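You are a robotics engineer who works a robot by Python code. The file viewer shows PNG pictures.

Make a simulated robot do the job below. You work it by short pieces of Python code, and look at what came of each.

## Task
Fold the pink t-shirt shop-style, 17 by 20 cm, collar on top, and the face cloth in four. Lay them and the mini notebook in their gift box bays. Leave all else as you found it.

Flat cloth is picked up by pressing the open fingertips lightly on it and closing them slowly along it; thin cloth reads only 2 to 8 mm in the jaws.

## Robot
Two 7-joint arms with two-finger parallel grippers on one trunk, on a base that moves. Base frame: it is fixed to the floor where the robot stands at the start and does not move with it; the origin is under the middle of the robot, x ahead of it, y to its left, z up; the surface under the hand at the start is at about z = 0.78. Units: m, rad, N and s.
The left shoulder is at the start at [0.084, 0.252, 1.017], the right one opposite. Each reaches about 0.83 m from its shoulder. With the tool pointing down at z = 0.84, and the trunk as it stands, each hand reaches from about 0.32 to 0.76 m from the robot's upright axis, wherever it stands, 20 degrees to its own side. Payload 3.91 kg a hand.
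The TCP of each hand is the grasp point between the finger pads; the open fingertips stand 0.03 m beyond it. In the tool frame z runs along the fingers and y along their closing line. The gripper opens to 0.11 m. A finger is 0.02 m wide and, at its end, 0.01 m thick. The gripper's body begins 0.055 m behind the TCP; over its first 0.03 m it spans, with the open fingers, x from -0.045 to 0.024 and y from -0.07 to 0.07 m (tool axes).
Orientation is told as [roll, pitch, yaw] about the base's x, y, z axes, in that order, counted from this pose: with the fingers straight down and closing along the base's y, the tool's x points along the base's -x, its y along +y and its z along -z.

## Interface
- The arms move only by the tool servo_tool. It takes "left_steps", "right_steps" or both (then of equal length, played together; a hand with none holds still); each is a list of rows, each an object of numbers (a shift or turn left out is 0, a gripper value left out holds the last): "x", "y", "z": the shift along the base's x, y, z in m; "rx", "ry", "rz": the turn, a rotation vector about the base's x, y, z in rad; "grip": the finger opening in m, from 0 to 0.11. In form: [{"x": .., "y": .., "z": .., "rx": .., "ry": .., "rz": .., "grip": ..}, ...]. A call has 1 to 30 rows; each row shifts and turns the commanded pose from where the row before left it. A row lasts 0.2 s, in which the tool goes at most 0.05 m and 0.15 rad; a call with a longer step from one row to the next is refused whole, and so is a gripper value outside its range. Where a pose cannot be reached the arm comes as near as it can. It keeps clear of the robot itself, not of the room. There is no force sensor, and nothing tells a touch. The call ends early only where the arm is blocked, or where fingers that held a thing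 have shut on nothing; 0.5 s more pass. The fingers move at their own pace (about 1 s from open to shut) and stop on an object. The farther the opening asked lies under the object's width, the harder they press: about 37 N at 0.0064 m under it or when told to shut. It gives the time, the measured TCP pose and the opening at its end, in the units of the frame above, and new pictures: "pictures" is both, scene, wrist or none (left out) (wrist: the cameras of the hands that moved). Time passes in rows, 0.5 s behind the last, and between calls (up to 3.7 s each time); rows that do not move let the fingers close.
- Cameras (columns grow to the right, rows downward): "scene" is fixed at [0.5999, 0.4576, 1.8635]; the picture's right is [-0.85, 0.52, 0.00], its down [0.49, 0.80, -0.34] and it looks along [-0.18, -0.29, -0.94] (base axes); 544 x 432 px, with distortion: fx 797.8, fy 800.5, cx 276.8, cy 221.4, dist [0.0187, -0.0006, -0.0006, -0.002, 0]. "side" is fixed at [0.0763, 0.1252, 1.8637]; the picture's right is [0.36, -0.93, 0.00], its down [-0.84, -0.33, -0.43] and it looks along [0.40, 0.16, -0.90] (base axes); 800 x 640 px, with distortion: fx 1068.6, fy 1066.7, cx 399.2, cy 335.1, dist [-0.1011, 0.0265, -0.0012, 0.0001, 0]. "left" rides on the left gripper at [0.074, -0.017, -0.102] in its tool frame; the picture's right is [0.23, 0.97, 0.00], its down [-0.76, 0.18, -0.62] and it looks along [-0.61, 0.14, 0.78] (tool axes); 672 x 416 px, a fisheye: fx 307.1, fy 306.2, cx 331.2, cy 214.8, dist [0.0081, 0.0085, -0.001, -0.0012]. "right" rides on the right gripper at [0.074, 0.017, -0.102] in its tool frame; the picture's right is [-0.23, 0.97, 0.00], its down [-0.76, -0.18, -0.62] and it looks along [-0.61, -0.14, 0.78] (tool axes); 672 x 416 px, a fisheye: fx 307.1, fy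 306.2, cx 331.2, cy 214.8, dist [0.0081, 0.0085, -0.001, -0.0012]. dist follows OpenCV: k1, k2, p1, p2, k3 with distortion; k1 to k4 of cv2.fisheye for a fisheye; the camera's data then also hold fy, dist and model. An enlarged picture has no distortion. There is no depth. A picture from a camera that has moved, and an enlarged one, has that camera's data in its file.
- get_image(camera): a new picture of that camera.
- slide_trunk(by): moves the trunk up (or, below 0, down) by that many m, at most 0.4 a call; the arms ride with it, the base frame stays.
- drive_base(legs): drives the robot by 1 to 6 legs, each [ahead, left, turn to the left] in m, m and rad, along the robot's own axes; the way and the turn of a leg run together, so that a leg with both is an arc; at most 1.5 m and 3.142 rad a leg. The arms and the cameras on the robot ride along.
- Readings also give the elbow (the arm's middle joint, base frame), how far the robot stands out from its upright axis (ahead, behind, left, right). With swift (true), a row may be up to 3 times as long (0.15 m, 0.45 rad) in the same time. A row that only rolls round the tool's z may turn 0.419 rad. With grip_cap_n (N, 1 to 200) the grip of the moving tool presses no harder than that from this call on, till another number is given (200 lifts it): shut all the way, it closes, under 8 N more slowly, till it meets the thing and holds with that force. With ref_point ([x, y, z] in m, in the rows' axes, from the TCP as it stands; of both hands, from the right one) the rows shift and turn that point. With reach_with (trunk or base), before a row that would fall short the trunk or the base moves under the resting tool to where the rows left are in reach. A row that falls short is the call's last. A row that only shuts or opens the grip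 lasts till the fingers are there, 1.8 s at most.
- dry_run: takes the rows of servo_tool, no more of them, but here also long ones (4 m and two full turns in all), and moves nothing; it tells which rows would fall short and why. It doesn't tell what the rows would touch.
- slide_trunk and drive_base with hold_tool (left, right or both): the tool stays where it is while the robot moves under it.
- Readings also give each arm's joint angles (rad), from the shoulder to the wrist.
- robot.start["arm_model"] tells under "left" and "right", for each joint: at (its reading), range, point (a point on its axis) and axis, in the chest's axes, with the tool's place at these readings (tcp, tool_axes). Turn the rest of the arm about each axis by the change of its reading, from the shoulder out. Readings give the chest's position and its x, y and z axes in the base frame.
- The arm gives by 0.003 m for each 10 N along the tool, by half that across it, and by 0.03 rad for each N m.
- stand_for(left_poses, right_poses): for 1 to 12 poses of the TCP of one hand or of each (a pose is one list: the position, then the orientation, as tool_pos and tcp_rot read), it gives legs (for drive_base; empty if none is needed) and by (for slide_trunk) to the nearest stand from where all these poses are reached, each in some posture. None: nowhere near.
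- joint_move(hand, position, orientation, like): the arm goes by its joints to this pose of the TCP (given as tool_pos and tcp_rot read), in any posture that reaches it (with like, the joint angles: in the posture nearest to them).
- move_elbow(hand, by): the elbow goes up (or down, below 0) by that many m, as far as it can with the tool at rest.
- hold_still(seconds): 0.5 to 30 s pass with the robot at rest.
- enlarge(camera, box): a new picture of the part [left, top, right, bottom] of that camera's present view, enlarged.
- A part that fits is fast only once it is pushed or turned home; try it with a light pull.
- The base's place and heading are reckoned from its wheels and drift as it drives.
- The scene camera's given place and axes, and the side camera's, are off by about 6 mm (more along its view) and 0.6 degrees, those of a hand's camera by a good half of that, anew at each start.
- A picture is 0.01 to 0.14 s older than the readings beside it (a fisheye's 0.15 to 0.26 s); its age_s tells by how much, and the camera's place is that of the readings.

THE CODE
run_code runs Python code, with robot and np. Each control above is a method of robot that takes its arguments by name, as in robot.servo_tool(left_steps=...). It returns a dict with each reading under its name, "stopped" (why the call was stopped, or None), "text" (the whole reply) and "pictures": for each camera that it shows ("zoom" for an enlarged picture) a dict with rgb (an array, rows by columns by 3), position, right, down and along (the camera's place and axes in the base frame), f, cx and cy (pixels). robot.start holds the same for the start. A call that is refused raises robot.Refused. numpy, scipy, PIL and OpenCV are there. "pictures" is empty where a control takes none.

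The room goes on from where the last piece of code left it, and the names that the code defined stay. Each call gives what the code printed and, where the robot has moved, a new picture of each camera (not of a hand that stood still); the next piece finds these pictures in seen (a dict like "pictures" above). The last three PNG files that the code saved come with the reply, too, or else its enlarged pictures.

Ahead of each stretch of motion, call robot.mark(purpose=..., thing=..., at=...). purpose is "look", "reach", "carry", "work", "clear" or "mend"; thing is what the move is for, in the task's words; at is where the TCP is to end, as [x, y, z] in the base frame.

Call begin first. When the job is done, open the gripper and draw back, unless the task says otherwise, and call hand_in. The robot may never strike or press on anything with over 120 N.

Request:
begin()

```text
The code runs in /workdir/runs/start0.
clock: 0.0
left_tool_pos: [0.4626, 0.3821, 0.9913]
left_tcp_rot: [-0.005, -0.007, -0.001]
left_gripper_width: 0.11
left_joint angles: [2.768, 1.183, -1.791, 1.859, 1.876, -1.812, 0.688]
left_elbow: [0.2149, 0.5492, 1.0959]
right_tool_pos: [0.4341, 0.0051, 0.9811]
right_tcp_rot: [0.0, -0.009, -0.006]
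right_gripper_width: 0.11
right_joint angles: [2.505, 0.229, -1.468, 1.738, 1.908, -1.686, 1.552]
right_elbow: [0.3971, -0.298, 1.1258]
trunk travel left (down, up): [-0.277, 0.237]
robot x, y, heading: [0.0032, 0.0019, 0.004]
stands out: [0.52, 0.32, 0.62, 0.35]
chest position: [0.0681, -0.0001, 1.0285]
chest axes: [[0.821, 0.0, -0.5709], [0.0, 1.0, 0.0], [0.5709, 0.0, 0.821]]
at 0 s; pictures: scene, right, left, side
```

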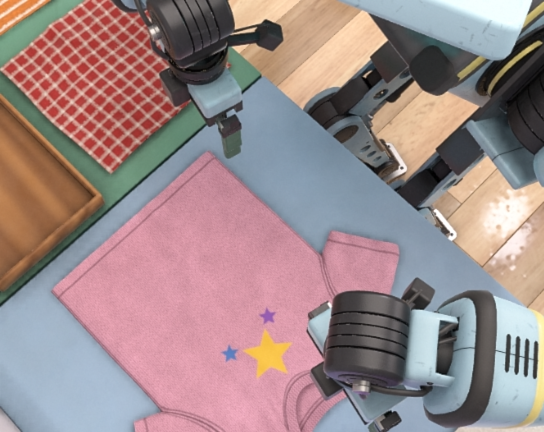

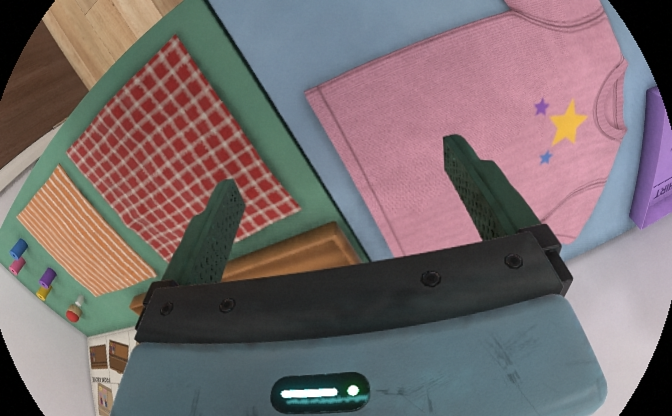

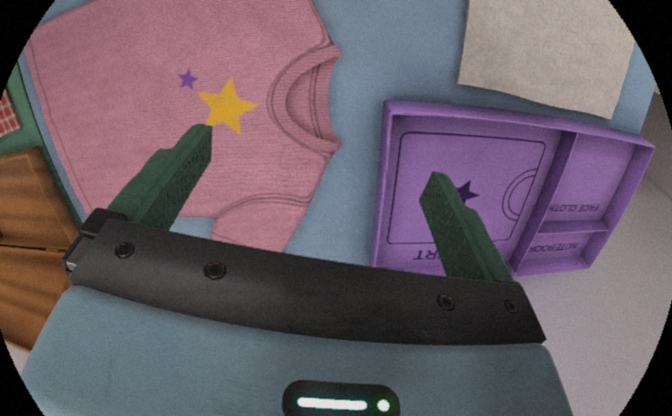

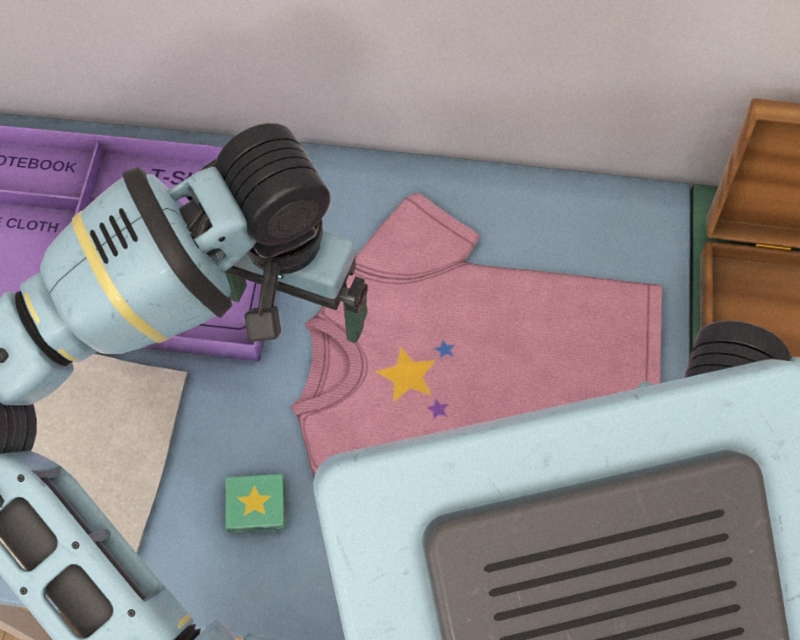

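```python
import cv2, numpy as np
from PIL import Image
print(robot.start.keys())
for k,v in robot.start['pictures'].items():
    print(k,{a:(b if a!='rgb' else b.shape) for a,b in v.items()})
print(robot.start['arm_model'])
print(robot.start['text'])
```

```text
dict_keys(['stopped', 'text', 'clock', 'left_tool_pos', 'left_tcp_rot', 'left_gripper_width', 'left_joint angles', 'left_elbow', 'right_tool_pos', 'right_tcp_rot', 'right_gripper_width', 'right_joint angles', 'right_elbow', 'trunk travel left (down, up)', 'robot x, y, heading', 'stands out', 'chest position', 'chest axes', 'pictures', 'arm_model'])
scene {'position': array([0.5999, 0.4576, 1.8635]), 'right': array([-0.8537,  0.5208,  0.    ]), 'down': array([ 0.489 ,  0.8015, -0.3442]), 'along': array([-0.1793, -0.2938, -0.9389]), 'f': 797.8, 'cx': 276.8, 'cy': 221.4, 'fy': 800.5, 'dist': array([ 0.0187, -0.0006, -0.0006, -0.002 ,  0.    ]), 'model': 'radial', 'age_s': 0.133, 'rgb': (432, 544, 3)}
right {'position': array([0.3606, 0.0229, 1.0821]), 'right': array([0.2326, 0.9726, 0.0013]), 'down': array([ 0.7562, -0.1816,  0.6286]), 'along': array([ 0.6117, -0.1452, -0.7777]), 'f': 307.1, 'cx': 331.2, 'cy': 214.8, 'fy': 306.2, 'dist': array([ 0.0081,  0.0085, -0.001 , -0.0012]), 'model': 'fisheye', 'age_s': 0.209, 'rgb': (416, 672, 3)}
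left {'position': array([0.3879, 0.3661, 1.0928]), 'right': array([-0.2253,  0.9743, -0.0065]), 'down': array([0.7579, 0.1794, 0.6272]), 'along': array([ 0.6123,  0.1365, -0.7788]), 'f': 307.1, 'cx': 331.2, 'cy': 214.8, 'fy': 306.2, 'dist': array([ 0.0081,  0.0085, -0.001 , -0.0012]), 'model': 'fisheye', 'age_s': 0.194, 'rgb': (416, 672, 3)}
side {'position': array([0.0763, 0.1252, 1.8637]), 'right': array([ 0.3646, -0.9312,  0.    ]), 'down': array([-0.841 , -0.3293, -0.4294]), 'along': array([ 0.3998,  0.1566, -0.9031]), 'f': 1068.6, 'cx': 399.2, 'cy': 335.1, 'fy': 1066.7, 'dist': array([-1.011e-01,  2.650e-02, -1.200e-03,  1.000e-04,  0.000e+00]), 'model': 'radial', 'age_s': 0.13, 'rgb': (640, 800, 3)}
{'left': {'at': [2.76739, 1.18368, -1.79071, 1.85912, 1.8764, -1.81183, 0.68818], 'range': [[-1.15192, 2.96706], [-0.40143, 2.56563], [-2.56563, 2.56563], [0.03491, 2.51327], [-2.86234, 2.86234], [-2.00713, 2.00713], [-3.00197, 3.00197]], 'point': [[0.02, 0.182, 0.0], [0.02, 0.252, 0.0], [0.0338, 0.3445, 0.0351], [0.0819, 0.5491, 0.1398], [0.1368, 0.512, 0.2183], [0.2355, 0.3832, 0.3499], [0.2672, 0.3829, 0.305]], 'axis': [[0.0, -1.0, 0.0], [-0.9308, 0.0, 0.3655], [-0.138, -0.926, -0.3513], [0.8346, 0.0823, -0.5447], [-0.4721, 0.6165, -0.6301], [-0.5219, -0.7715, -0.3638], [-0.5773, 0.0054, 0.8165]], 'slides': [False, False, False, False, False, False, False], 'tcp': [0.3451, 0.3822, 0.1948], 'tool_axes': [[-0.8165, 0.0014, -0.5773], [0.0043, 1.0, -0.0036], [0.5773, -0.0054, -0.8165]]}, 'right': {'at': [2.50472, 0.22777, -1.46852, 1.73852, 1.90747, -1.68581, 1.55107], 'range': [[-1.15192, 2.96706], [-0.40143, 2.56563], [-2.56563, 2.56563], [0.03491, 2.51327], [-2.86234, 2.86234], [-2.00713, 2.00713], [-3.00197, 3.00197]], 'point': [[0.02, -0.182, 0.0], [0.02, -0.252, 0.0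], [0.0778, -0.2745, 0.0782], [0.2143, -0.2981, 0.2679], [0.2272, -0.2023, 0.3028], [0.2176, 0.0052, 0.3252], [0.2494, 0.0051, 0.2803]], 'axis': [[0.0, -1.0, 0.0], [0.804, 0.0, -0.5947], [0.5793, -0.2259, 0.7832], [-0.8135, -0.0995, 0.573], [-0.0459, 0.9932, 0.1073], [0.8159, -0.0247, 0.5776], [0.5778, -0.0006, -0.8162]], 'slides': [False, False, False, False, False, False, False], 'tcp': [0.3274, 0.0051, 0.1702], 'tool_axes': [[-0.8162, 0.005, -0.5778], [0.0044, 1.0, 0.0024], [0.5778, -0.0006, -0.8162]]}}
clock: 0.0
left_tool_pos: [0.4626, 0.3821, 0.9913]
left_tcp_rot: [-0.005, -0.007, -0.001]
left_gripper_width: 0.11
left_joint angles: [2.768, 1.183, -1.791, 1.859, 1.876, -1.812, 0.688]
left_elbow: [0.2149, 0.5492, 1.0959]
right_tool_pos: [0.4341, 0.0051, 0.9811]
right_tcp_rot: [0.0, -0.009, -0.006]
right_gripper_width: 0.11
right_joint angles: [2.505, 0.229, -1.468, 1.738, 1.908, -1.686, 1.552]
right_elbow: [0.3971, -0.298, 1.1258]
trunk travel left (down, up): [-0.277, 0.237]
robot x, y, heading: [0.0032, 0.0019, 0.004]
stands out: [0.52, 0.32, 0.62, 0.35]
chest position: [0.0681, -0.0001, 1.0285]
chest axes: [[0.821, 0.0, -0.5709], [0.0, 1.0, 0.0], [0.5709, 0.0, 0.821]]
at 0 s; pictures: none, as the robot has not moved
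```

```python
import cv2, numpy as np
from PIL import Image, ImageDraw
from scipy.spatial.transform import Rotation as Rot
def KK(p):
    return np.array([[p['f'],0,p['cx']],[0,p.get('fy',p['f']),p['cy']],[0,0,1.]])
def RR(p): return np.array([p['right'],p['down'],p['along']],float)
def proj(p,P):
    P=np.asarray(P,float).reshape(-1,3)
    c=(P-p['position'])@RR(p).T
    m=p.get('model',None)
    if m=='fisheye':
        r=np.hypot(c[:,0],c[:,1]); th=np.arctan2(r,c[:,2]); d=p['dist']
        td=th*(1+d[0]*th**2+d[1]*th**4+d[2]*th**6+d[3]*th**8)
        s=td/np.maximum(r,1e-9); x=c[:,0]*s; y=c[:,1]*s
    else:
        x=c[:,0]/c[:,2]; y=c[:,1]/c[:,2]
        if 'dist' in p and p['dist'] is not None and m=='radial':
            k1,k2,p1,p2,k3=p['dist']; r2=x*x+y*y; f=1+k1*r2+k2*r2**2+k3*r2**3
            x,y=x*f+2*p1*x*y+p2*(r2+2*x*x), y*f+p1*(r2+2*y*y)+2*p2*x*y
    return np.stack([x*p['f']+p['cx'],y*p.get('fy',p['f'])+p['cy']],1)
def ray(p,uv):
    uv=np.asarray(uv,float).reshape(-1,1,2); m=p.get('model',None)
    if m=='fisheye':
        xd=(uv[:,0,0]-p['cx'])/p['f']; yd=(uv[:,0,1]-p['cy'])/p['fy']; td=np.hypot(xd,yd); th=td.copy(); d=p['dist']
        for i in range(20): th=td/(1+d[0]*th**2+d[1]*th**4+d[2]*th**6+d[3]*th**8)
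        s=np.sin(th)/np.maximum(td,1e-9); c=np.stack([xd*s,yd*s,np.cos(th)],1)
    else:
        n=cv2.undistortPoints(uv,KK(p),np.array(p['dist']) if m=='radial' else None).reshape(-1,2)
        c=np.c_[n,np.ones(len(n))]
    d=c@RR(p); return d/np.linalg.norm(d,axis=1)[:,None]
def bp(p,uv,z=0.78):
    d=ray(p,uv); t=(z-p['position'][2])/d[:,2]; return p['position']+d*t[:,None]
def tri(obs):
    A=np.zeros((3,3));b=np.zeros(3)
    for p,uv in obs:
        d=ray(p,uv)[0];M=np.eye(3)-np.outer(d,d);A+=M;b+=M@p['position']
    X=np.linalg.solve(A,b)
    return X,[round(float(np.linalg.norm(np.cross(X-p['position'],ray(p,uv)[0]))),4) for p,uv in obs]
def ortho(p,x0,x1,y0,y1,z=0.78,res=0.001,grid=0.05,name=None):
    xs=np.arange(x1,x0,-res); ys=np.arange(y1,y0,-res)
    X,Y=np.meshgrid(xs,ys,indexing='ij')
    uv=proj(p,np.stack([X.ravel(),Y.ravel(),np.full(X.size,z)],1)).astype(np.float32)
    im=cv2.remap(np.ascontiguousarray(p['rgb']),uv[:,0].reshape(X.shape),uv[:,1].reshape(X.shape),cv2.INTER_CUBIC)
    I=Image.fromarray(im)
    if grid:
        D=ImageDraw.Draw(I,'RGBA')
        for x in np.arange(np.ceil(x0/grid-1e-6)*grid,x1,grid):
            r=(x1-x)/res; D.line([(0,r),(I.width,r)],fill=(255,255,255,70)); D.text((1,r-11),'%.2f'%x,fill=(255,255,0,255))
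        for y in np.arange(np.ceil(y0/grid-1e-6)*grid,y1,grid):
            c=(y1-y)/res; D.line([(c,0),(c,I.height)],fill=(255,255,255,70)); D.text((c+2,1),'%.2f'%y,fill=(255,255,0,255))
    if name: I.save(name)
    return I
S0=robot.start['pictures']
ortho(S0['side'],0.1,0.95,-0.2,0.95,name='o_side.png')
ortho(S0['scene'],0.1,0.95,-0.2,0.95,name='o_scene.png')
ortho(S0['left'],0.1,0.95,-0.2,0.95,name='o_left.png')
```

```text
at 0 s; pictures: o_side.png, o_scene.png, o_left.png
```

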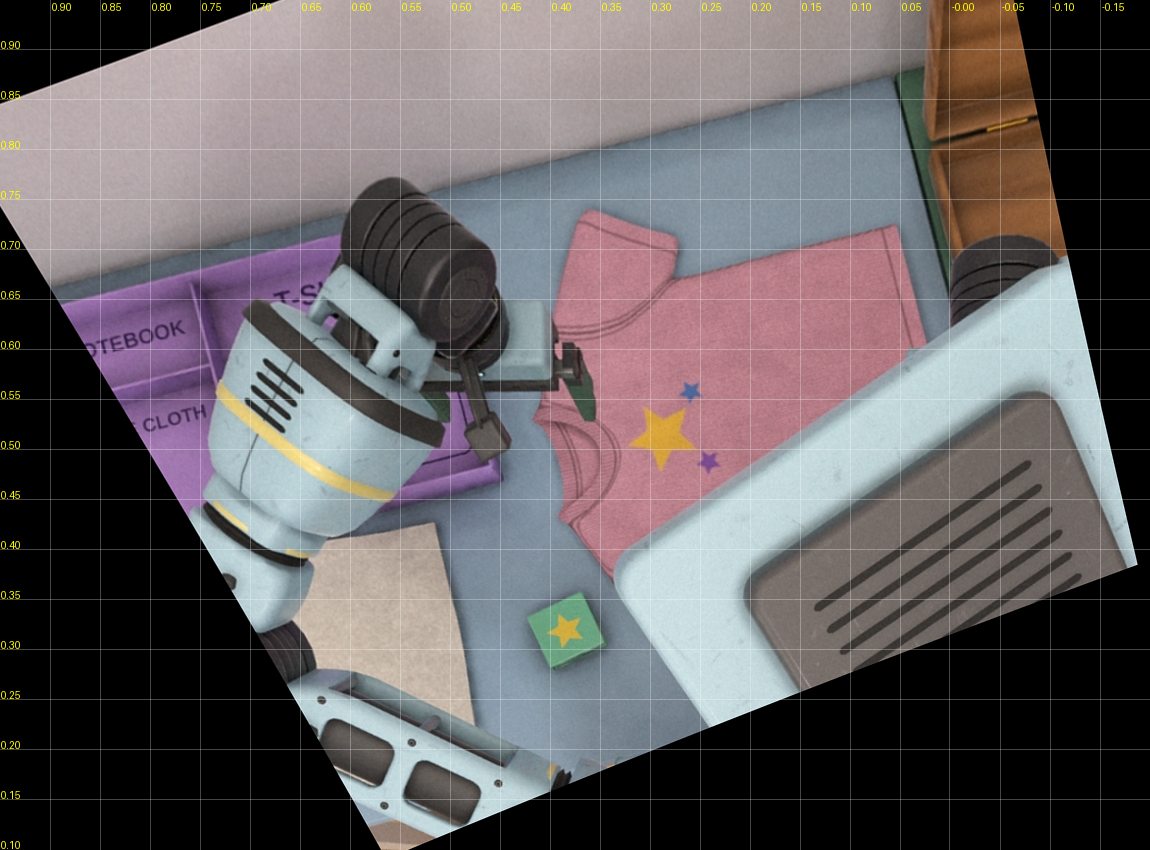

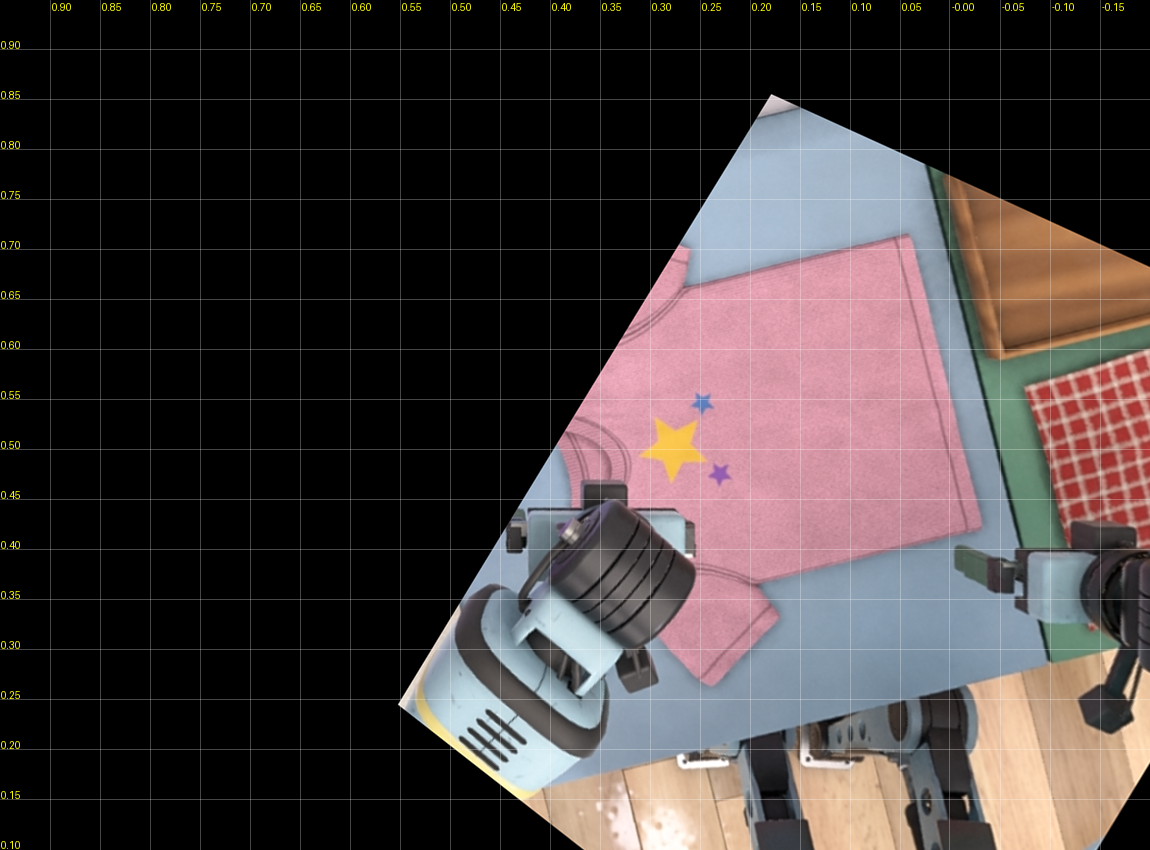

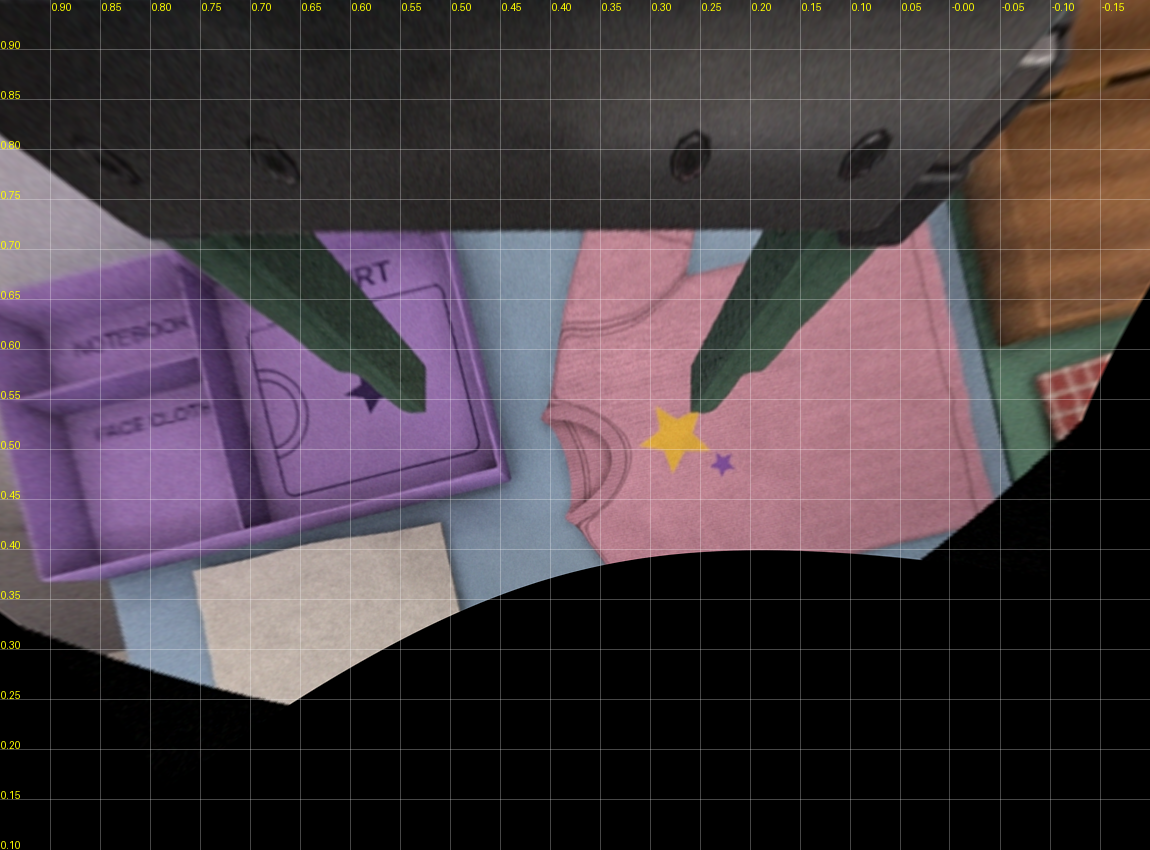

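```python
z1=robot.enlarge(camera='side',box=[270,170,500,480])
z2=robot.enlarge(camera='side',box=[0,330,320,640])
z3=robot.enlarge(camera='left',box=[350,0,672,300])
for z in (z1,z2,z3):
    p=z['pictures']['zoom']; print({a:(b if a!='rgb' else b.shape) for a,b in p.items()})
```

```text
{'position': array([0.0763, 0.1252, 1.8637]), 'right': array([ 0.3646, -0.9312,  0.    ]), 'down': array([-0.841 , -0.3293, -0.4294]), 'along': array([ 0.3998,  0.1566, -0.9031]), 'f': 2193.9, 'cx': 429.3, 'cy': 340.6, 'age_s': 0.13, 'rgb': (640, 800, 3)}
{'position': array([0.0763, 0.1252, 1.8637]), 'right': array([ 0.3646, -0.9312,  0.    ]), 'down': array([-0.841 , -0.3293, -0.4294]), 'along': array([ 0.3998,  0.1566, -0.9031]), 'f': 2151.2, 'cx': 864.5, 'cy': 10.1, 'age_s': 0.13, 'rgb': (640, 800, 3)}
{'position': array([0.3879, 0.3661, 1.0928]), 'right': array([-0.2253,  0.9743, -0.0065]), 'down': array([0.7579, 0.1794, 0.6272]), 'along': array([ 0.6123,  0.1365, -0.7788]), 'f': 156.7, 'cx': 335.8, 'cy': 335.8, 'age_s': 0.194, 'rgb': (672, 672, 3)}
at 0 s; pictures: 002_zoom.png, 003_zoom.png, 004_zoom.png
```

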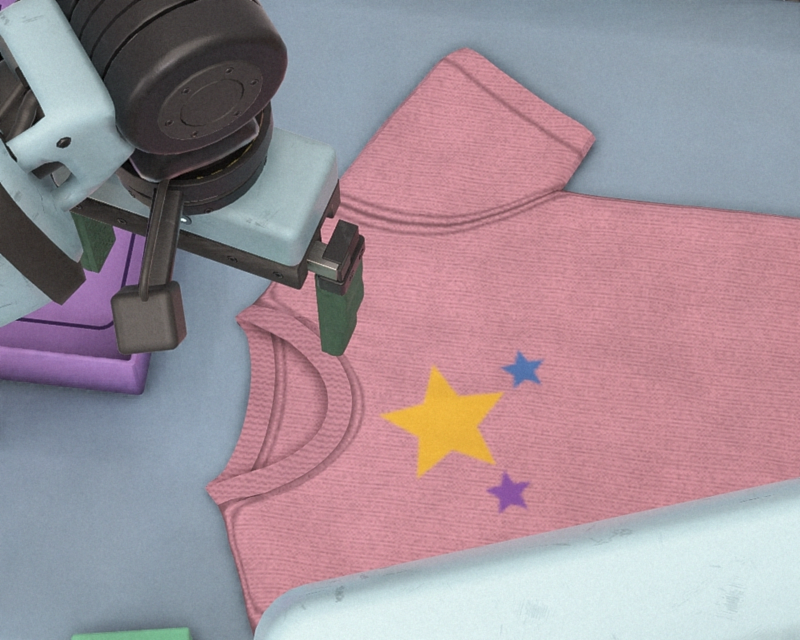

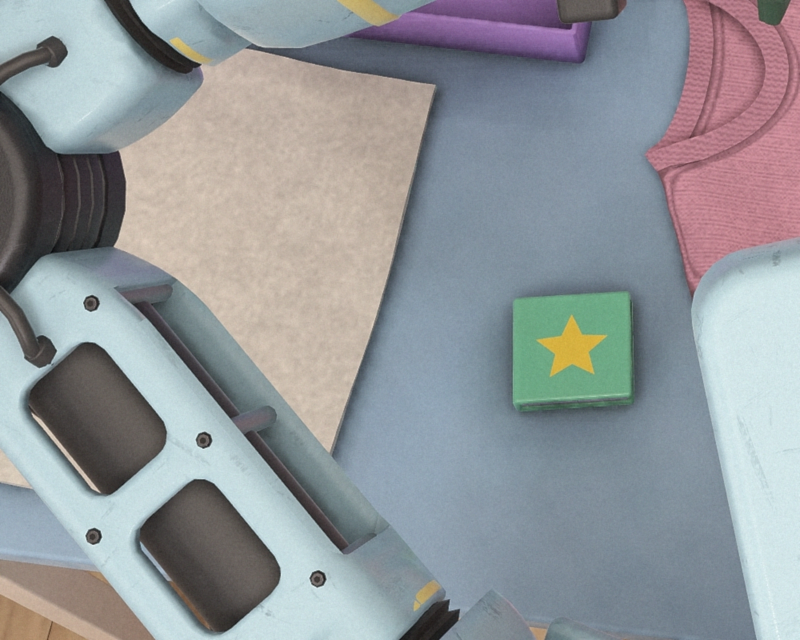

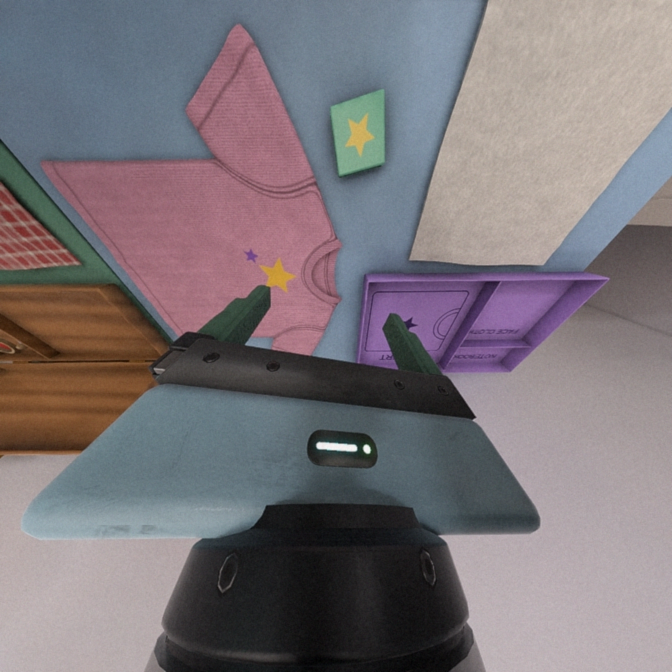

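```python
def blob(p,uv,r=14,tol=28):
    im=p['rgb'].astype(np.uint8); lab=cv2.cvtColor(im,cv2.COLOR_RGB2LAB).astype(float)
    u,v=int(uv[0]),int(uv[1]); c=lab[v-1:v+2,u-1:u+2].reshape(-1,3).mean(0)
    sub=lab[max(v-r,0):v+r+1,max(u-r,0):u+r+1]
    border=np.concatenate([sub[0],sub[-1],sub[:,0],sub[:,-1]]); b=np.median(border,0)
    w=((sub-b)@(c-b))/((c-b)@(c-b)); w=np.clip((w-0.35)/0.4,0,1)
    n,l=cv2.connectedComponents((w>0).astype(np.uint8)); w=w*(l==l[v-max(v-r,0),u-max(u-r,0)])
    Y,X=np.mgrid[:w.shape[0],:w.shape[1]]
    return np.array([(X*w).sum()/w.sum()+max(u-r,0),(Y*w).sum()/w.sum()+max(v-r,0)])
obs={'Y':{'scene':(268,354,30),'side':(406,374,36),'left':(227,105,36),'right':(568,122,30)},
 'B':{'scene':(230,354,13),'side':(444,349,14),'right':(545,157,11)},
 'P':{'scene':(268,316,12),'side':(438,409,14),'left':(188,78,14),'right':(541,107,11)}}
UV={}
for k,o in obs.items():
    UV[k]={c:blob(S0[c],a[:2],a[2]) for c,a in o.items()}
    print(k,{c:np.round(u,1) for c,u in UV[k].items()})
    print('  all',tri([(S0[c],u) for c,u in UV[k].items()]))
    if 'left' in UV[k]: print('  hands',tri([(S0[c],UV[k][c]) for c in('left','right')]))
    for c,u in UV[k].items(): print('   ',c,np.round(bp(S0[c],u),4))
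ortho(S0['right'],0.1,0.95,-0.45,0.7,name='o_right.png')
ortho(z3['pictures']['zoom'],0.05,0.9,-0.15,1.0,name='o_leftz.png')
```

```text
Y {'scene': array([268.3, 354.2]), 'side': array([406.8, 374.6]), 'left': array([226.1, 106.7]), 'right': array([567. , 123.9])}
  all (array([0.50909531, 0.27966105, 0.79442191]), [0.0049, 0.0058, 0.002, 0.0093])
  hands (array([0.5138951 , 0.27730261, 0.78976877]), [0.0048, 0.0048])
    scene [[0.5029 0.2767 0.78  ]]
    side [[0.514  0.2876 0.78  ]]
    left [[0.5127 0.2756 0.78  ]]
    right [[0.5246 0.287  0.78  ]]
B {'scene': array([229.7, 353.3]), 'side': array([444.5, 349. ]), 'right': array([545.4, 157.2])}
  all (array([0.55248649, 0.25158797, 0.79638356]), [0.0046, 0.0063, 0.0084])
    scene [[0.5471 0.2481 0.78  ]]
    side [[0.5584 0.2598 0.78  ]]
    right [[0.5695 0.2582 0.78  ]]
P {'scene': array([267.5, 315.9]), 'side': array([437.7, 408.6]), 'left': array([187.3,  79.3]), 'right': array([540.9, 107.1])}
  all (array([0.48322139, 0.2346567 , 0.79648635]), [0.0049, 0.0054, 0.0018, 0.0089])
  hands (array([0.48753414, 0.23201439, 0.7920803 ]), [0.0046, 0.0046])
    scene [[0.4764 0.2305 0.78  ]]
    side [[0.4887 0.2418 0.78  ]]
    left [[0.4866 0.2279 0.78  ]]
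    right [[0.498  0.2414 0.78  ]]
at 0 s; pictures: o_right.png, o_leftz.png
```

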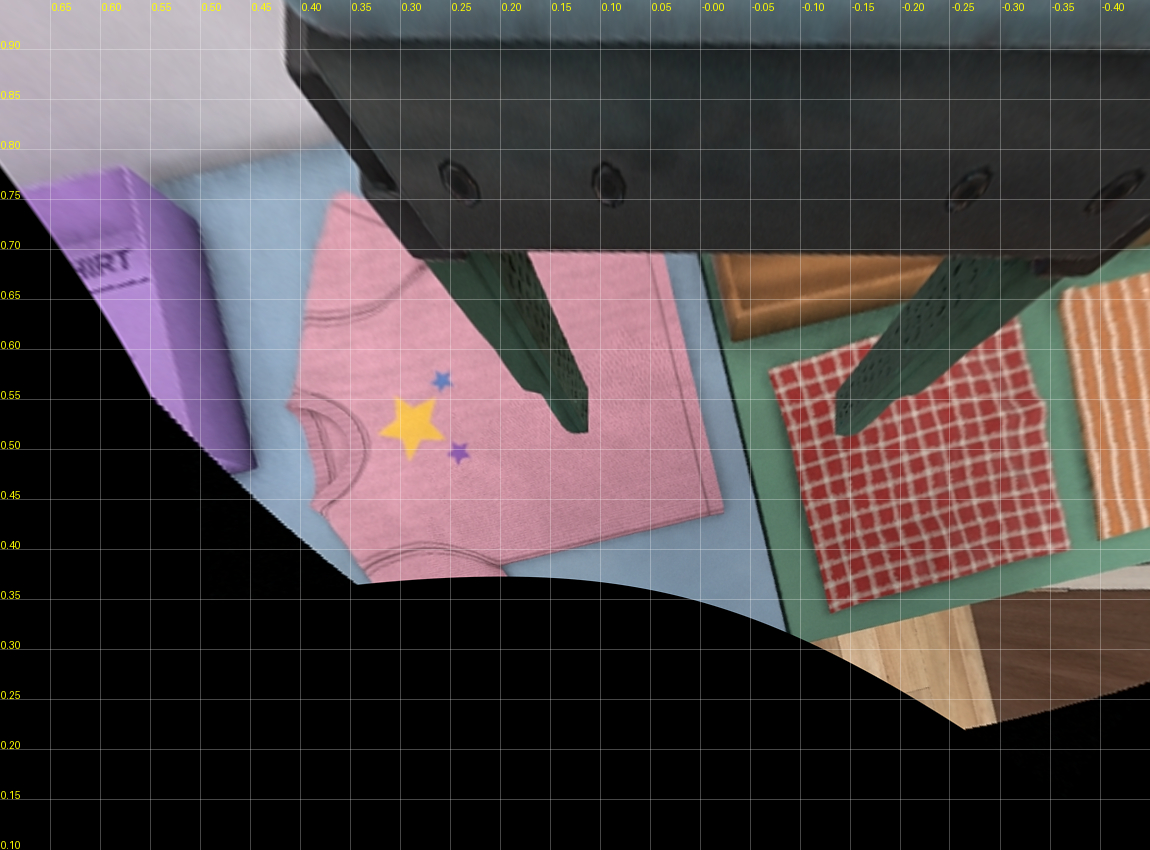

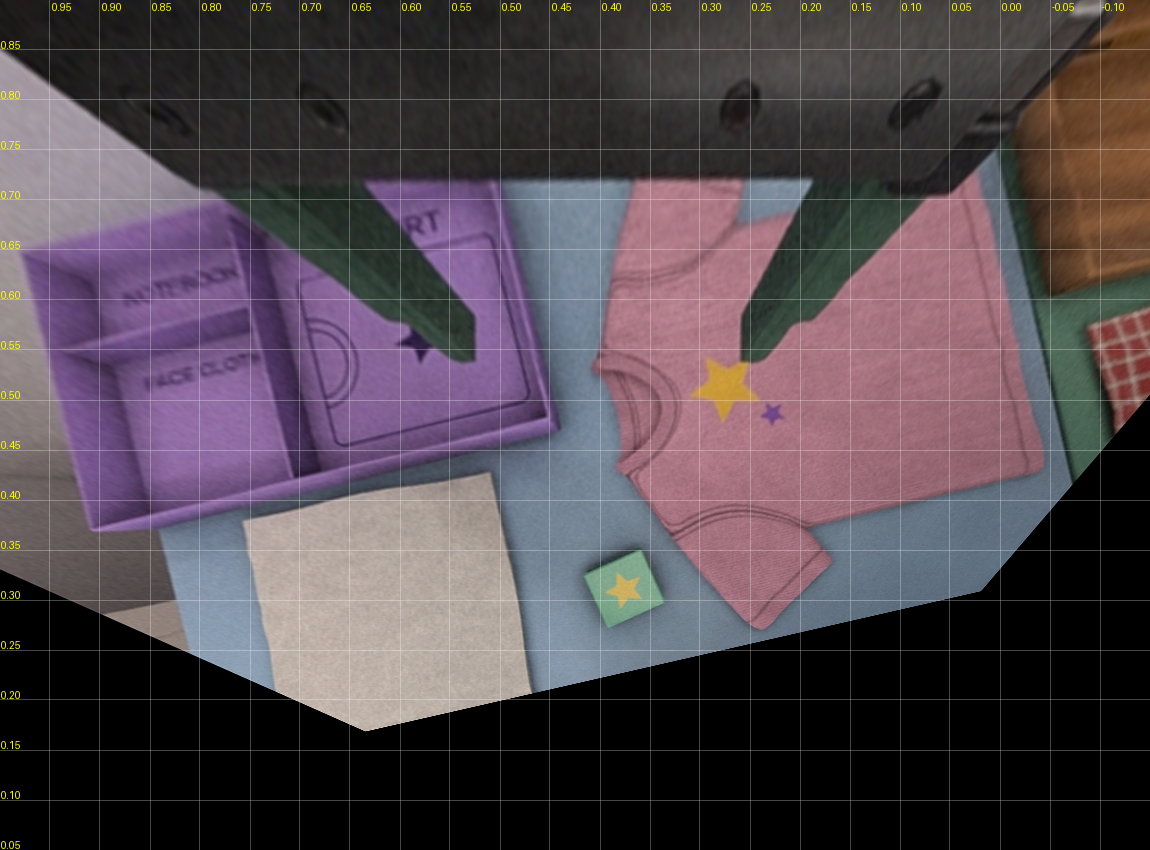

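```python
z4=robot.enlarge(camera='right',box=[0,0,336,416])
z5=robot.enlarge(camera='scene',box=[140,20,320,180])
z6=robot.enlarge(camera='side',box=[0,100,300,340])
for z in (z4,z5,z6):
    p=z['pictures']['zoom']; print({a:(b if a!='rgb' else b.shape) for a,b in p.items()})
```

```text
{'position': array([0.3606, 0.0229, 1.0821]), 'right': array([0.2326, 0.9726, 0.0013]), 'down': array([ 0.7562, -0.1816,  0.6286]), 'along': array([ 0.6117, -0.1452, -0.7777]), 'f': 156.7, 'cx': 335.8, 'cy': 335.8, 'age_s': 0.209, 'rgb': (672, 672, 3)}
{'position': array([0.5999, 0.4576, 1.8635]), 'right': array([-0.8537,  0.5208,  0.    ]), 'down': array([ 0.489 ,  0.8015, -0.3442]), 'along': array([-0.1793, -0.2938, -0.9389]), 'f': 2180.6, 'cx': 399.5, 'cy': 547.7, 'age_s': 0.133, 'rgb': (435, 544, 3)}
{'position': array([0.0763, 0.1252, 1.8637]), 'right': array([ 0.3646, -0.9312,  0.    ]), 'down': array([-0.841 , -0.3293, -0.4294]), 'along': array([ 0.3998,  0.1566, -0.9031]), 'f': 2781.5, 'cx': 1058.4, 'cy': 625.1, 'age_s': 0.13, 'rgb': (640, 800, 3)}
at 0 s; pictures: 005_zoom.png, 006_zoom.png, 007_zoom.png
```

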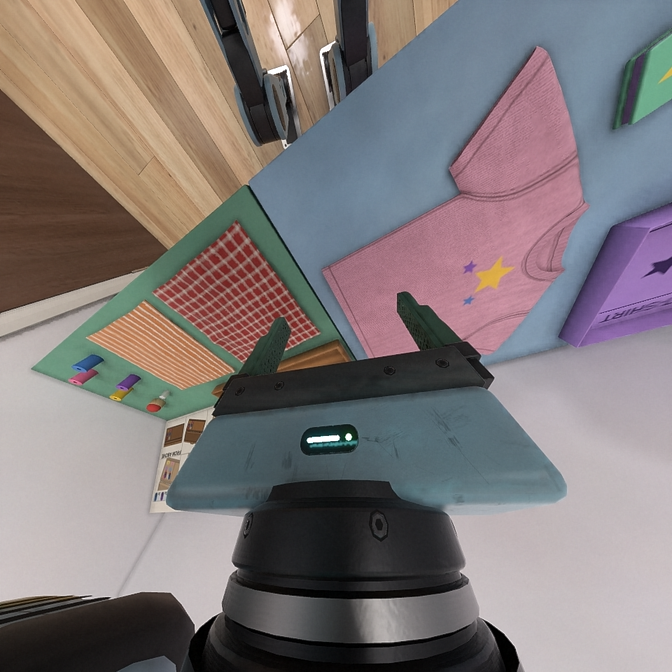

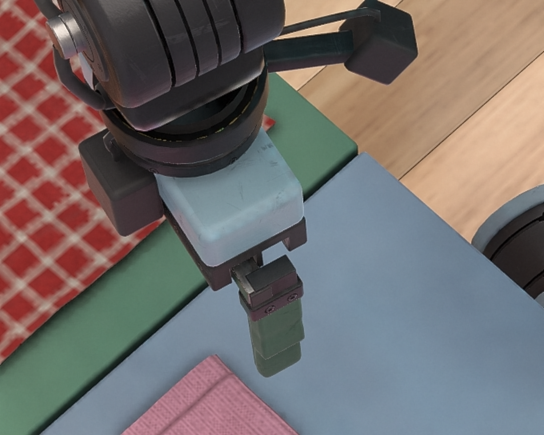

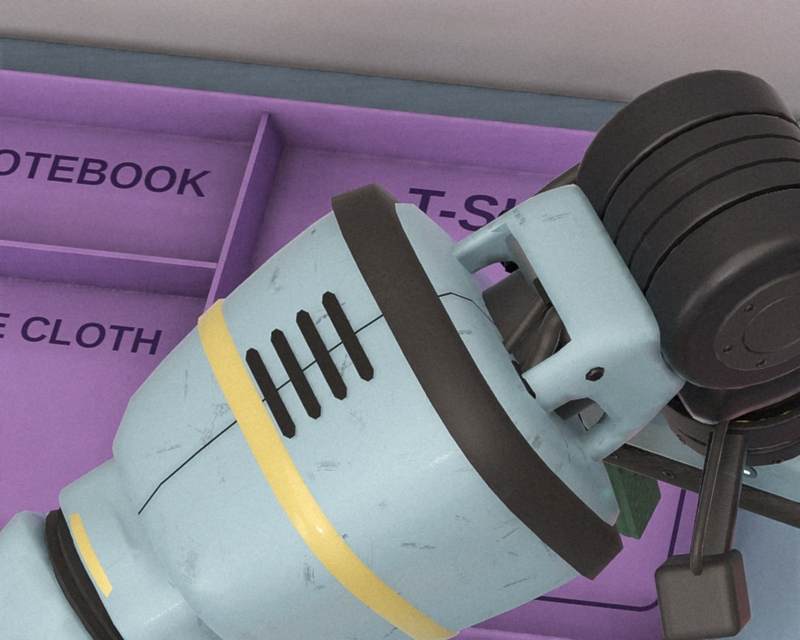

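```python
W0={'scene':S0['scene'],'side':S0['side'],'left':S0['left'],'right':S0['right'],'leftw':z3['pictures']['zoom'],'rightw':z4['pictures']['zoom']}
guess={'hemN':(0.428,-0.03),'hemF':(0.72,0.047),'slN1':(0.27,0.24),'slN2':(0.338,0.173),'pitN':(0.372,0.197),'pitF':(0.667,0.27),
'slF1':(0.738,0.36),'slF2':(0.71,0.266),'colN':(0.433,0.385),'colF':(0.533,0.41),'fc1':(0.426,0.512),'nb':(0.316,0.38),'box':(0.47,0.445),'tab':(0.295,-0.095)}
def crops(pics,pts,z=0.785,r=20,s=4,name='c.png'):
    I=Image.new('RGB',(len(pts)*2*r*s,len(pics)*2*r*s)); org={}
    for i,(c,p) in enumerate(pics.items()):
        for j,(k,xy) in enumerate(pts.items()):
            P=list(xy)+([z] if len(xy)==2 else [])
            uv=proj(p,P)[0]; u,v=int(round(uv[0])),int(round(uv[1]))
            im=Image.fromarray(p['rgb']).crop((u-r,v-r,u+r,v+r)).resize((2*r*s,2*r*s),Image.BICUBIC)
            D=ImageDraw.Draw(im); D.text((2,2),f'{c} {k} {u},{v}',fill=(255,255,0))
            cx=(r+0.5)*s; D.line([(cx-4,cx),(cx+4,cx)],fill=(0,255,0)); D.line([(cx,cx-4),(cx,cx+4)],fill=(0,255,0))
            I.paste(im,(j*2*r*s,i*2*r*s))
    I.save(name)
ks=list(guess)
crops(W0,{k:guess[k] for k in ks[:7]},name='c1.png'); crops(W0,{k:guess[k] for k in ks[7:]},name='c2.png')
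```

```text
at 0 s; pictures: c1.png, c2.png
```

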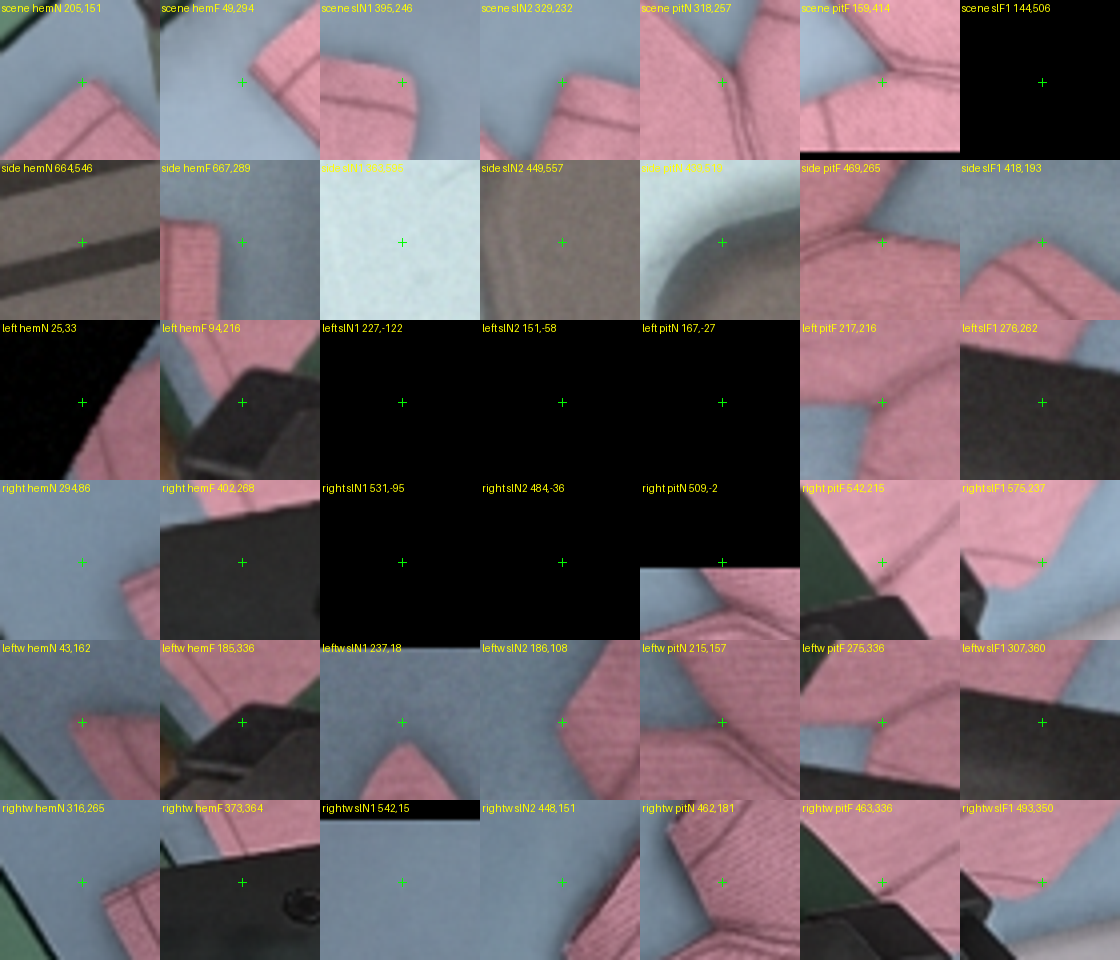

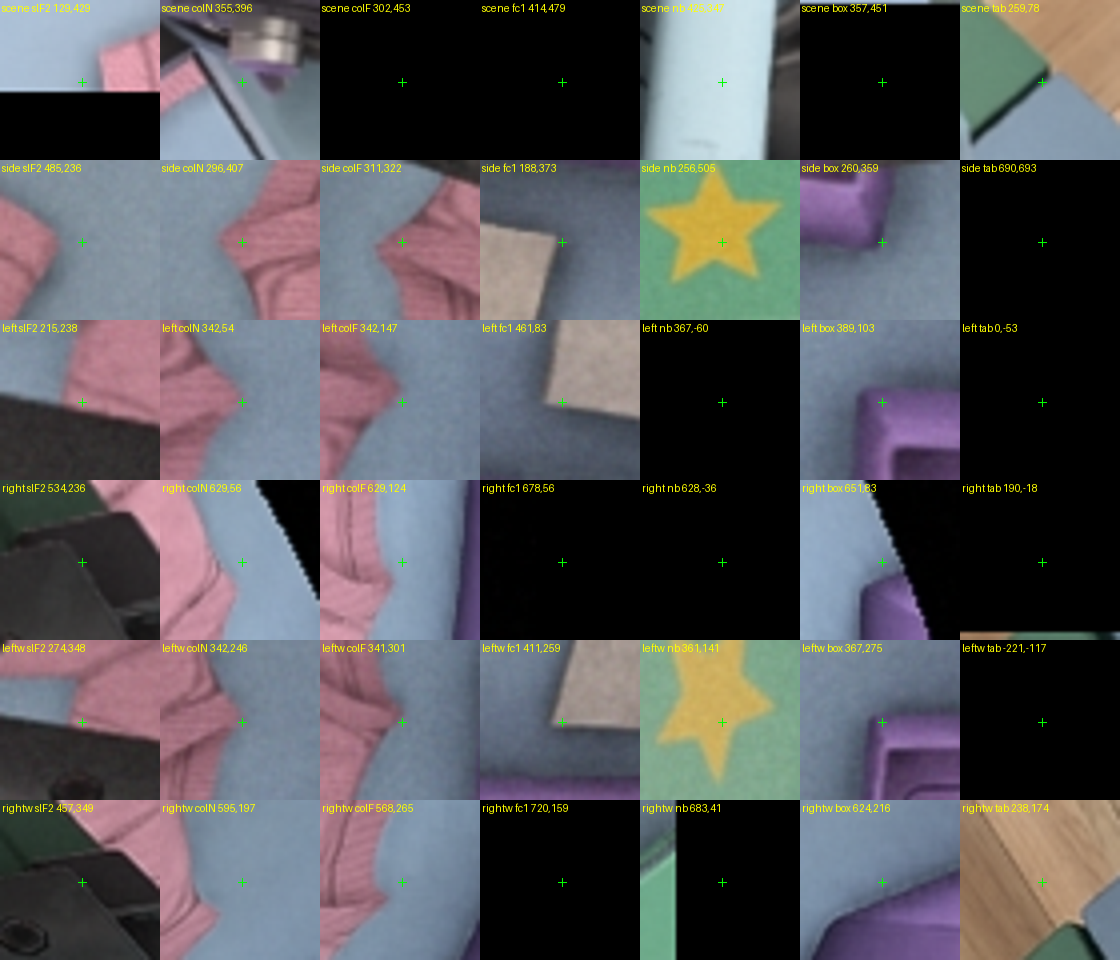

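```python
from scipy.optimize import least_squares
O={'Y':dict(UV['Y']),'B':dict(UV['B']),'P':dict(UV['P']),
'hemN':{'scene':(207.8,150.2),'right':(303.5,90.8),'leftw':(40.5,160.2),'rightw':(321,269.5)},
'hemF':{'scene':(50.5,290.8),'side':(661.5,284.8)},
'slN1':{'scene':(398.2,243.3),'leftw':(238.3,22),'rightw':(539.5,45)},
'slN2':{'scene':(330.5,229.8),'leftw':(185.3,108.5),'rightw':(449,168.5)},
'pitN':{'scene':(321.2,254.5),'right':(511.3,9.5),'leftw':(215.5,159.3),'rightw':(460.3,192.5)},
'pitF':{'scene':(161.8,410),'side':(464.8,261.8),'left':(214.3,216.3)},
'slF1':{'side':(417.5,192.5)},
'slF2':{'scene':(133.5,420.8),'side':(479.3,235)},
'colN':{'side':(290,406.5),'left':(342,53.3),'right':(627.5,63.5)},
'colF':{'side':(304.3,323.3),'left':(341.5,143.3),'right':(626.8,128.8)},
'fc1':{'side':(187,371.5),'left':(456.5,83.3)}}
cams=['scene','side','left','right']
def adj(p,d):
    q=dict(p); R=Rot.from_rotvec(d[3:]).as_matrix()
    q['position']=p['position']+d[:3]
    for k in('right','down','along'): q[k]=R@p[k]
    return q
base=lambda c:c.rstrip('w')
names=list(O)
R0=np.diag([-1.,1,-1])
def toolR(rpy): return Rot.from_euler('xyz',rpy).as_matrix()@R0
st=robot.start
tipR=np.array(st['right_tool_pos'])+toolR(st['right_tcp_rot'])@[0,0.060,0.03]
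tipL=np.array(st['left_tool_pos'])+toolR(st['left_tcp_rot'])@[0,-0.060,0.03]
print(proj(z5['pictures']['zoom'],tipR),proj(z1['pictures']['zoom'],tipL))
def res(x):
    D={c:x[6*i:6*i+6] for i,c in enumerate(cams)}; zc=x[24]; P=x[25:].reshape(-1,2); r=[]
    for k,xy in zip(names,P):
        for c,uv in O[k].items():
            r+=list((proj(adj(W0[c],D[base(c)]),[*xy,zc])[0]-uv)/(0.6 if k in 'YBP' else 1.2))
    for c in cams:
        sp,sr=((0.005,0.007) if c in('scene','side') else (0.004,0.006))
        r+=list(D[c][:3]/sp)+list(D[c][3:]/sr)
    r+=list((proj(adj(z5['pictures']['zoom'],D['scene']),tipR)[0]-(279,369))/7)
    r+=list((proj(adj(z1['pictures']['zoom'],D['side']),tipL)[0]-(335,351))/7)
    r.append((zc-0.784)/0.005)
    return np.array(r)
x0=np.r_[np.zeros(24),0.784,np.concatenate([bp(W0[list(O[k])[0]],list(O[k].values())[0])[0,:2] for k in names])]
sol=least_squares(res,x0,loss='soft_l1'); x=sol.x
DC={c:x[6*i:6*i+6] for i,c in enumerate(cams)}
print('z',x[24],'cost',sol.cost); 
for c in cams: print(c,np.round(DC[c],4))
PT={k:p for k,p in zip(names,x[25:].reshape(-1,2))}
for k in PT: print(k,np.round(PT[k],4))
```

```text
[[261.44726569 370.67271045]] [[336.46435348 335.26606973]]
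z 0.7874095944100385 cost 21.345217000393376
scene [ 0.003   0.0007 -0.0008  0.0019 -0.0075 -0.002 ]
side [ 0.0004 -0.0001  0.0017 -0.0023 -0.001  -0.0072]
left [ 0.0037  0.0019 -0.0008  0.0016 -0.0017  0.0039]
right [-0.0032 -0.0017  0.0034  0.0002  0.0084  0.0059]
Y [0.5142 0.281 ]
B [0.5583 0.2529]
P [0.4885 0.2355]
hemN [ 0.432 -0.024]
hemF [0.7253 0.0474]
slN1 [0.2779 0.2441]
slN2 [0.3461 0.1755]
pitN [0.3782 0.199 ]
pitF [0.6717 0.2697]
slF1 [0.7406 0.3533]
slF2 [0.7109 0.2641]
colN [0.4352 0.3865]
colF [0.5316 0.4106]
fc1 [0.4308 0.5086]
at 0 s; pictures: none, as the robot has not moved
```

```python
from scipy.spatial.transform import Slerp
TH=np.radians(13.6)
RT=Rot.from_euler('z',TH).as_matrix()
OFF=np.zeros(3)
def T2B(p): return RT@np.asarray(p,float)+OFF
def B2T(p): return (np.asarray(p,float)-OFF)@RT
for k in PT: print(k,np.round(B2T([*PT[k],0])[:2],4))
def ori(yaw=0,lu=0,lv=0):
    """tool orientation; yaw (deg, table axes); lu/lv: the hand's top leans toward +u/+v by that many deg"""
    lean=Rot.from_rotvec(np.radians([-lv,lu,0])).as_matrix()
    return RT@lean@Rot.from_euler('z',yaw,degrees=True).as_matrix()@R0
def tip2tcp(tip,R): return T2B(tip)-0.03*R[:,2]
def rpy(R): return Rot.from_matrix(R@R0.T).as_euler('xyz')
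last=robot.start
CMD={h:[np.array(last[h+'_tool_pos']),toolR(last[h+'_tcp_rot']),0.11] for h in('left','right')}
def meas(h,r=None):
    r=r or last; return np.array(r[h+'_tool_pos']),toolR(r[h+'_tcp_rot'])
def tipT(h,r=None):
    p,R=meas(h,r); return B2T(p+0.03*R[:,2])
def cmdtip(h): return B2T(CMD[h][0]+0.03*CMD[h][1][:,2])
def rows_of(h,poses):
    p,R,g=CMD[h]; rows=[]
    for tip,Rn,gn in poses:
        pn=tip2tcp(tip,Rn); d=pn-p; w=Rot.from_matrix(Rn@R.T).as_rotvec()
        row=dict(x=float(d[0]),y=float(d[1]),z=float(d[2]),rx=float(w[0]),ry=float(w[1]),rz=float(w[2]))
        if gn is not None: row['grip']=float(gn); g=gn
        rows.append(row); p,R=pn,Rn
    return rows,[p,R,g]
def ease(n):
    t=np.arange(1,n+1)/n; return 0.5*t+0.5*(3*t**2-2*t**3)
def seg(a,b,n,via=None,smooth=True):
    """a,b=(tip,R,grip); optional Bezier control points"""
    S=Slerp([0,1],Rot.from_matrix([a[1],b[1]])); out=[]
    for t in (ease(n) if smooth else np.arange(1,n+1)/n):
        pts=[np.array(a[0],float)]+[np.array(v,float) for v in (via or [])]+[np.array(b[0],float)]
        while len(pts)>1: pts=[(1-t)*p+t*q for p,q in zip(pts[:-1],pts[1:])]
        g=None if b[2] is None else (b[2] if a[2] is None else a[2]+(b[2]-a[2])*t)
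        out.append((pts[0],S(min(t,1.0)).as_matrix(),g))
    return out
def cur(h): return (cmdtip(h),CMD[h][1],None)
def report(r):
    print('t',r['clock'],'stopped',r['stopped'])
    for h in('left','right'):
        p,R=meas(h,r); print(h,'tip',np.round(tipT(h,r),4),'err mm',np.round(1000*(p-CMD[h][0])@RT,1),'rot err',np.round(Rot.from_matrix(R@CMD[h][1].T).as_rotvec(),3),'w',r[h+'_gripper_width'],'elbow',np.round(B2T(r[h+'_elbow']),3))
def go(L=None,Rr=None,dry=False,**kw):
    global last
    args={}; new={}
    for h,P in(('left',L),('right',Rr)):
        if P: args[h+'_steps'],new[h]=rows_of(h,P)
    if dry:
        mx=[(round(max(np.linalg.norm([q['x'],q['y'],q['z']]) for q in v),3),round(max(np.linalg.norm([q['rx'],q['ry'],q['rz']]) for q in v),3)) for v in args.values()]
        r=robot.dry_run(**args); print(mx,r['text']); return r
    r=robot.servo_tool(**args,**kw); last=r; CMD.update(new); report(r)
    if r['stopped']: print(r['text'])
    return r
def mark(purpose,thing,tip): robot.mark(purpose=purpose,thing=thing,at=[float(v) for v in T2B(np.array(tip)+[0,0,0.03])])
UC=0.5652; UN=UC-0.085; UF=UC+0.085
hL=([UN,0.238,0.83],ori(-90),0.045); hR=([UN,-0.105,0.83],ori(90),0.045)
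L=seg(cur('left'),hL,17,via=[[UN,0.24,0.92]]); Rr=seg(cur('right'),hR,17,via=[[UN,-0.105,0.92]])
go(L,Rr,dry=True)
# later poses, checked too
for nm,(a,b) in {'near lay':(([UN,0.238,0.795],ori(-90,-35),None),([UN,-0.105,0.795],ori(90,-35),None)),'far pinch':(([UF,0.238,0.78],ori(-90),None),([UF,-0.105,0.78],ori(90),None)),'far lay':(([UF,0.238,0.795],ori(-90,30),None),([UF,-0.105,0.795],ori(90,30),None))}.items():
    print(nm); go([hL,a],[hR,b],dry=True)
```

```text
Y [0.5659 0.1522]
B [0.6021 0.1146]
P [0.5302 0.114 ]
hemN [ 0.4143 -0.1249]
hemF [ 0.7161 -0.1245]
slN1 [0.3275 0.1719]
slN2 [0.3777 0.0892]
pitN [0.4144 0.1045]
pitF [0.7162 0.1042]
slF1 [0.8029 0.1692]
slF2 [0.753  0.0896]
colN [0.5139 0.2734]
colF [0.6133 0.274 ]
fc1 [0.5383 0.3931]
[(np.float64(0.011), np.float64(0.098)), (np.float64(0.01), np.float64(0.133))] every row is in reach
near lay
[(np.float64(0.146), np.float64(1.332)), (np.float64(0.134), np.float64(1.814))] left hand would fall short: row 2 (row 2: joint 4 at its end (1 is at the shoulder); short by 0.016 m and 0.227 rad; the last pose is in reach with the trunk moved by 0.1 m; with reach_with the robot looks for a place from which the rows are in reach)
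far pinch
[(np.float64(0.177), np.float64(1.332)), (np.float64(0.177), np.float64(1.814))] right hand would fall short: row 2 (row 2: the arm would meet the robot's body; short by 0.014 m and 0.0 rad; no clear posture reaches the last pose from here; it does with the base 0.1 m ahead and 0.0 to the left; it does with the tool turned by [0.122, -0.506, 0.0] rad about the base axes; with reach_with the robot looks for a place from which the rows are in reach)
far lay
[(np.float64(0.189), np.float64(1.332)), (np.float64(0.189), np.float64(1.814))] right hand would fall short: row 2 (row 2: the arm would meet the robot's body; short by 0.086 m and 0.244 rad; no clear posture reaches the last pose from here; it does with the base 0.2 m ahead and 0.0 to the left; with reach_with the robot looks for a place from which the rows are in reach)
at 0 s; pictures: scene, side
```

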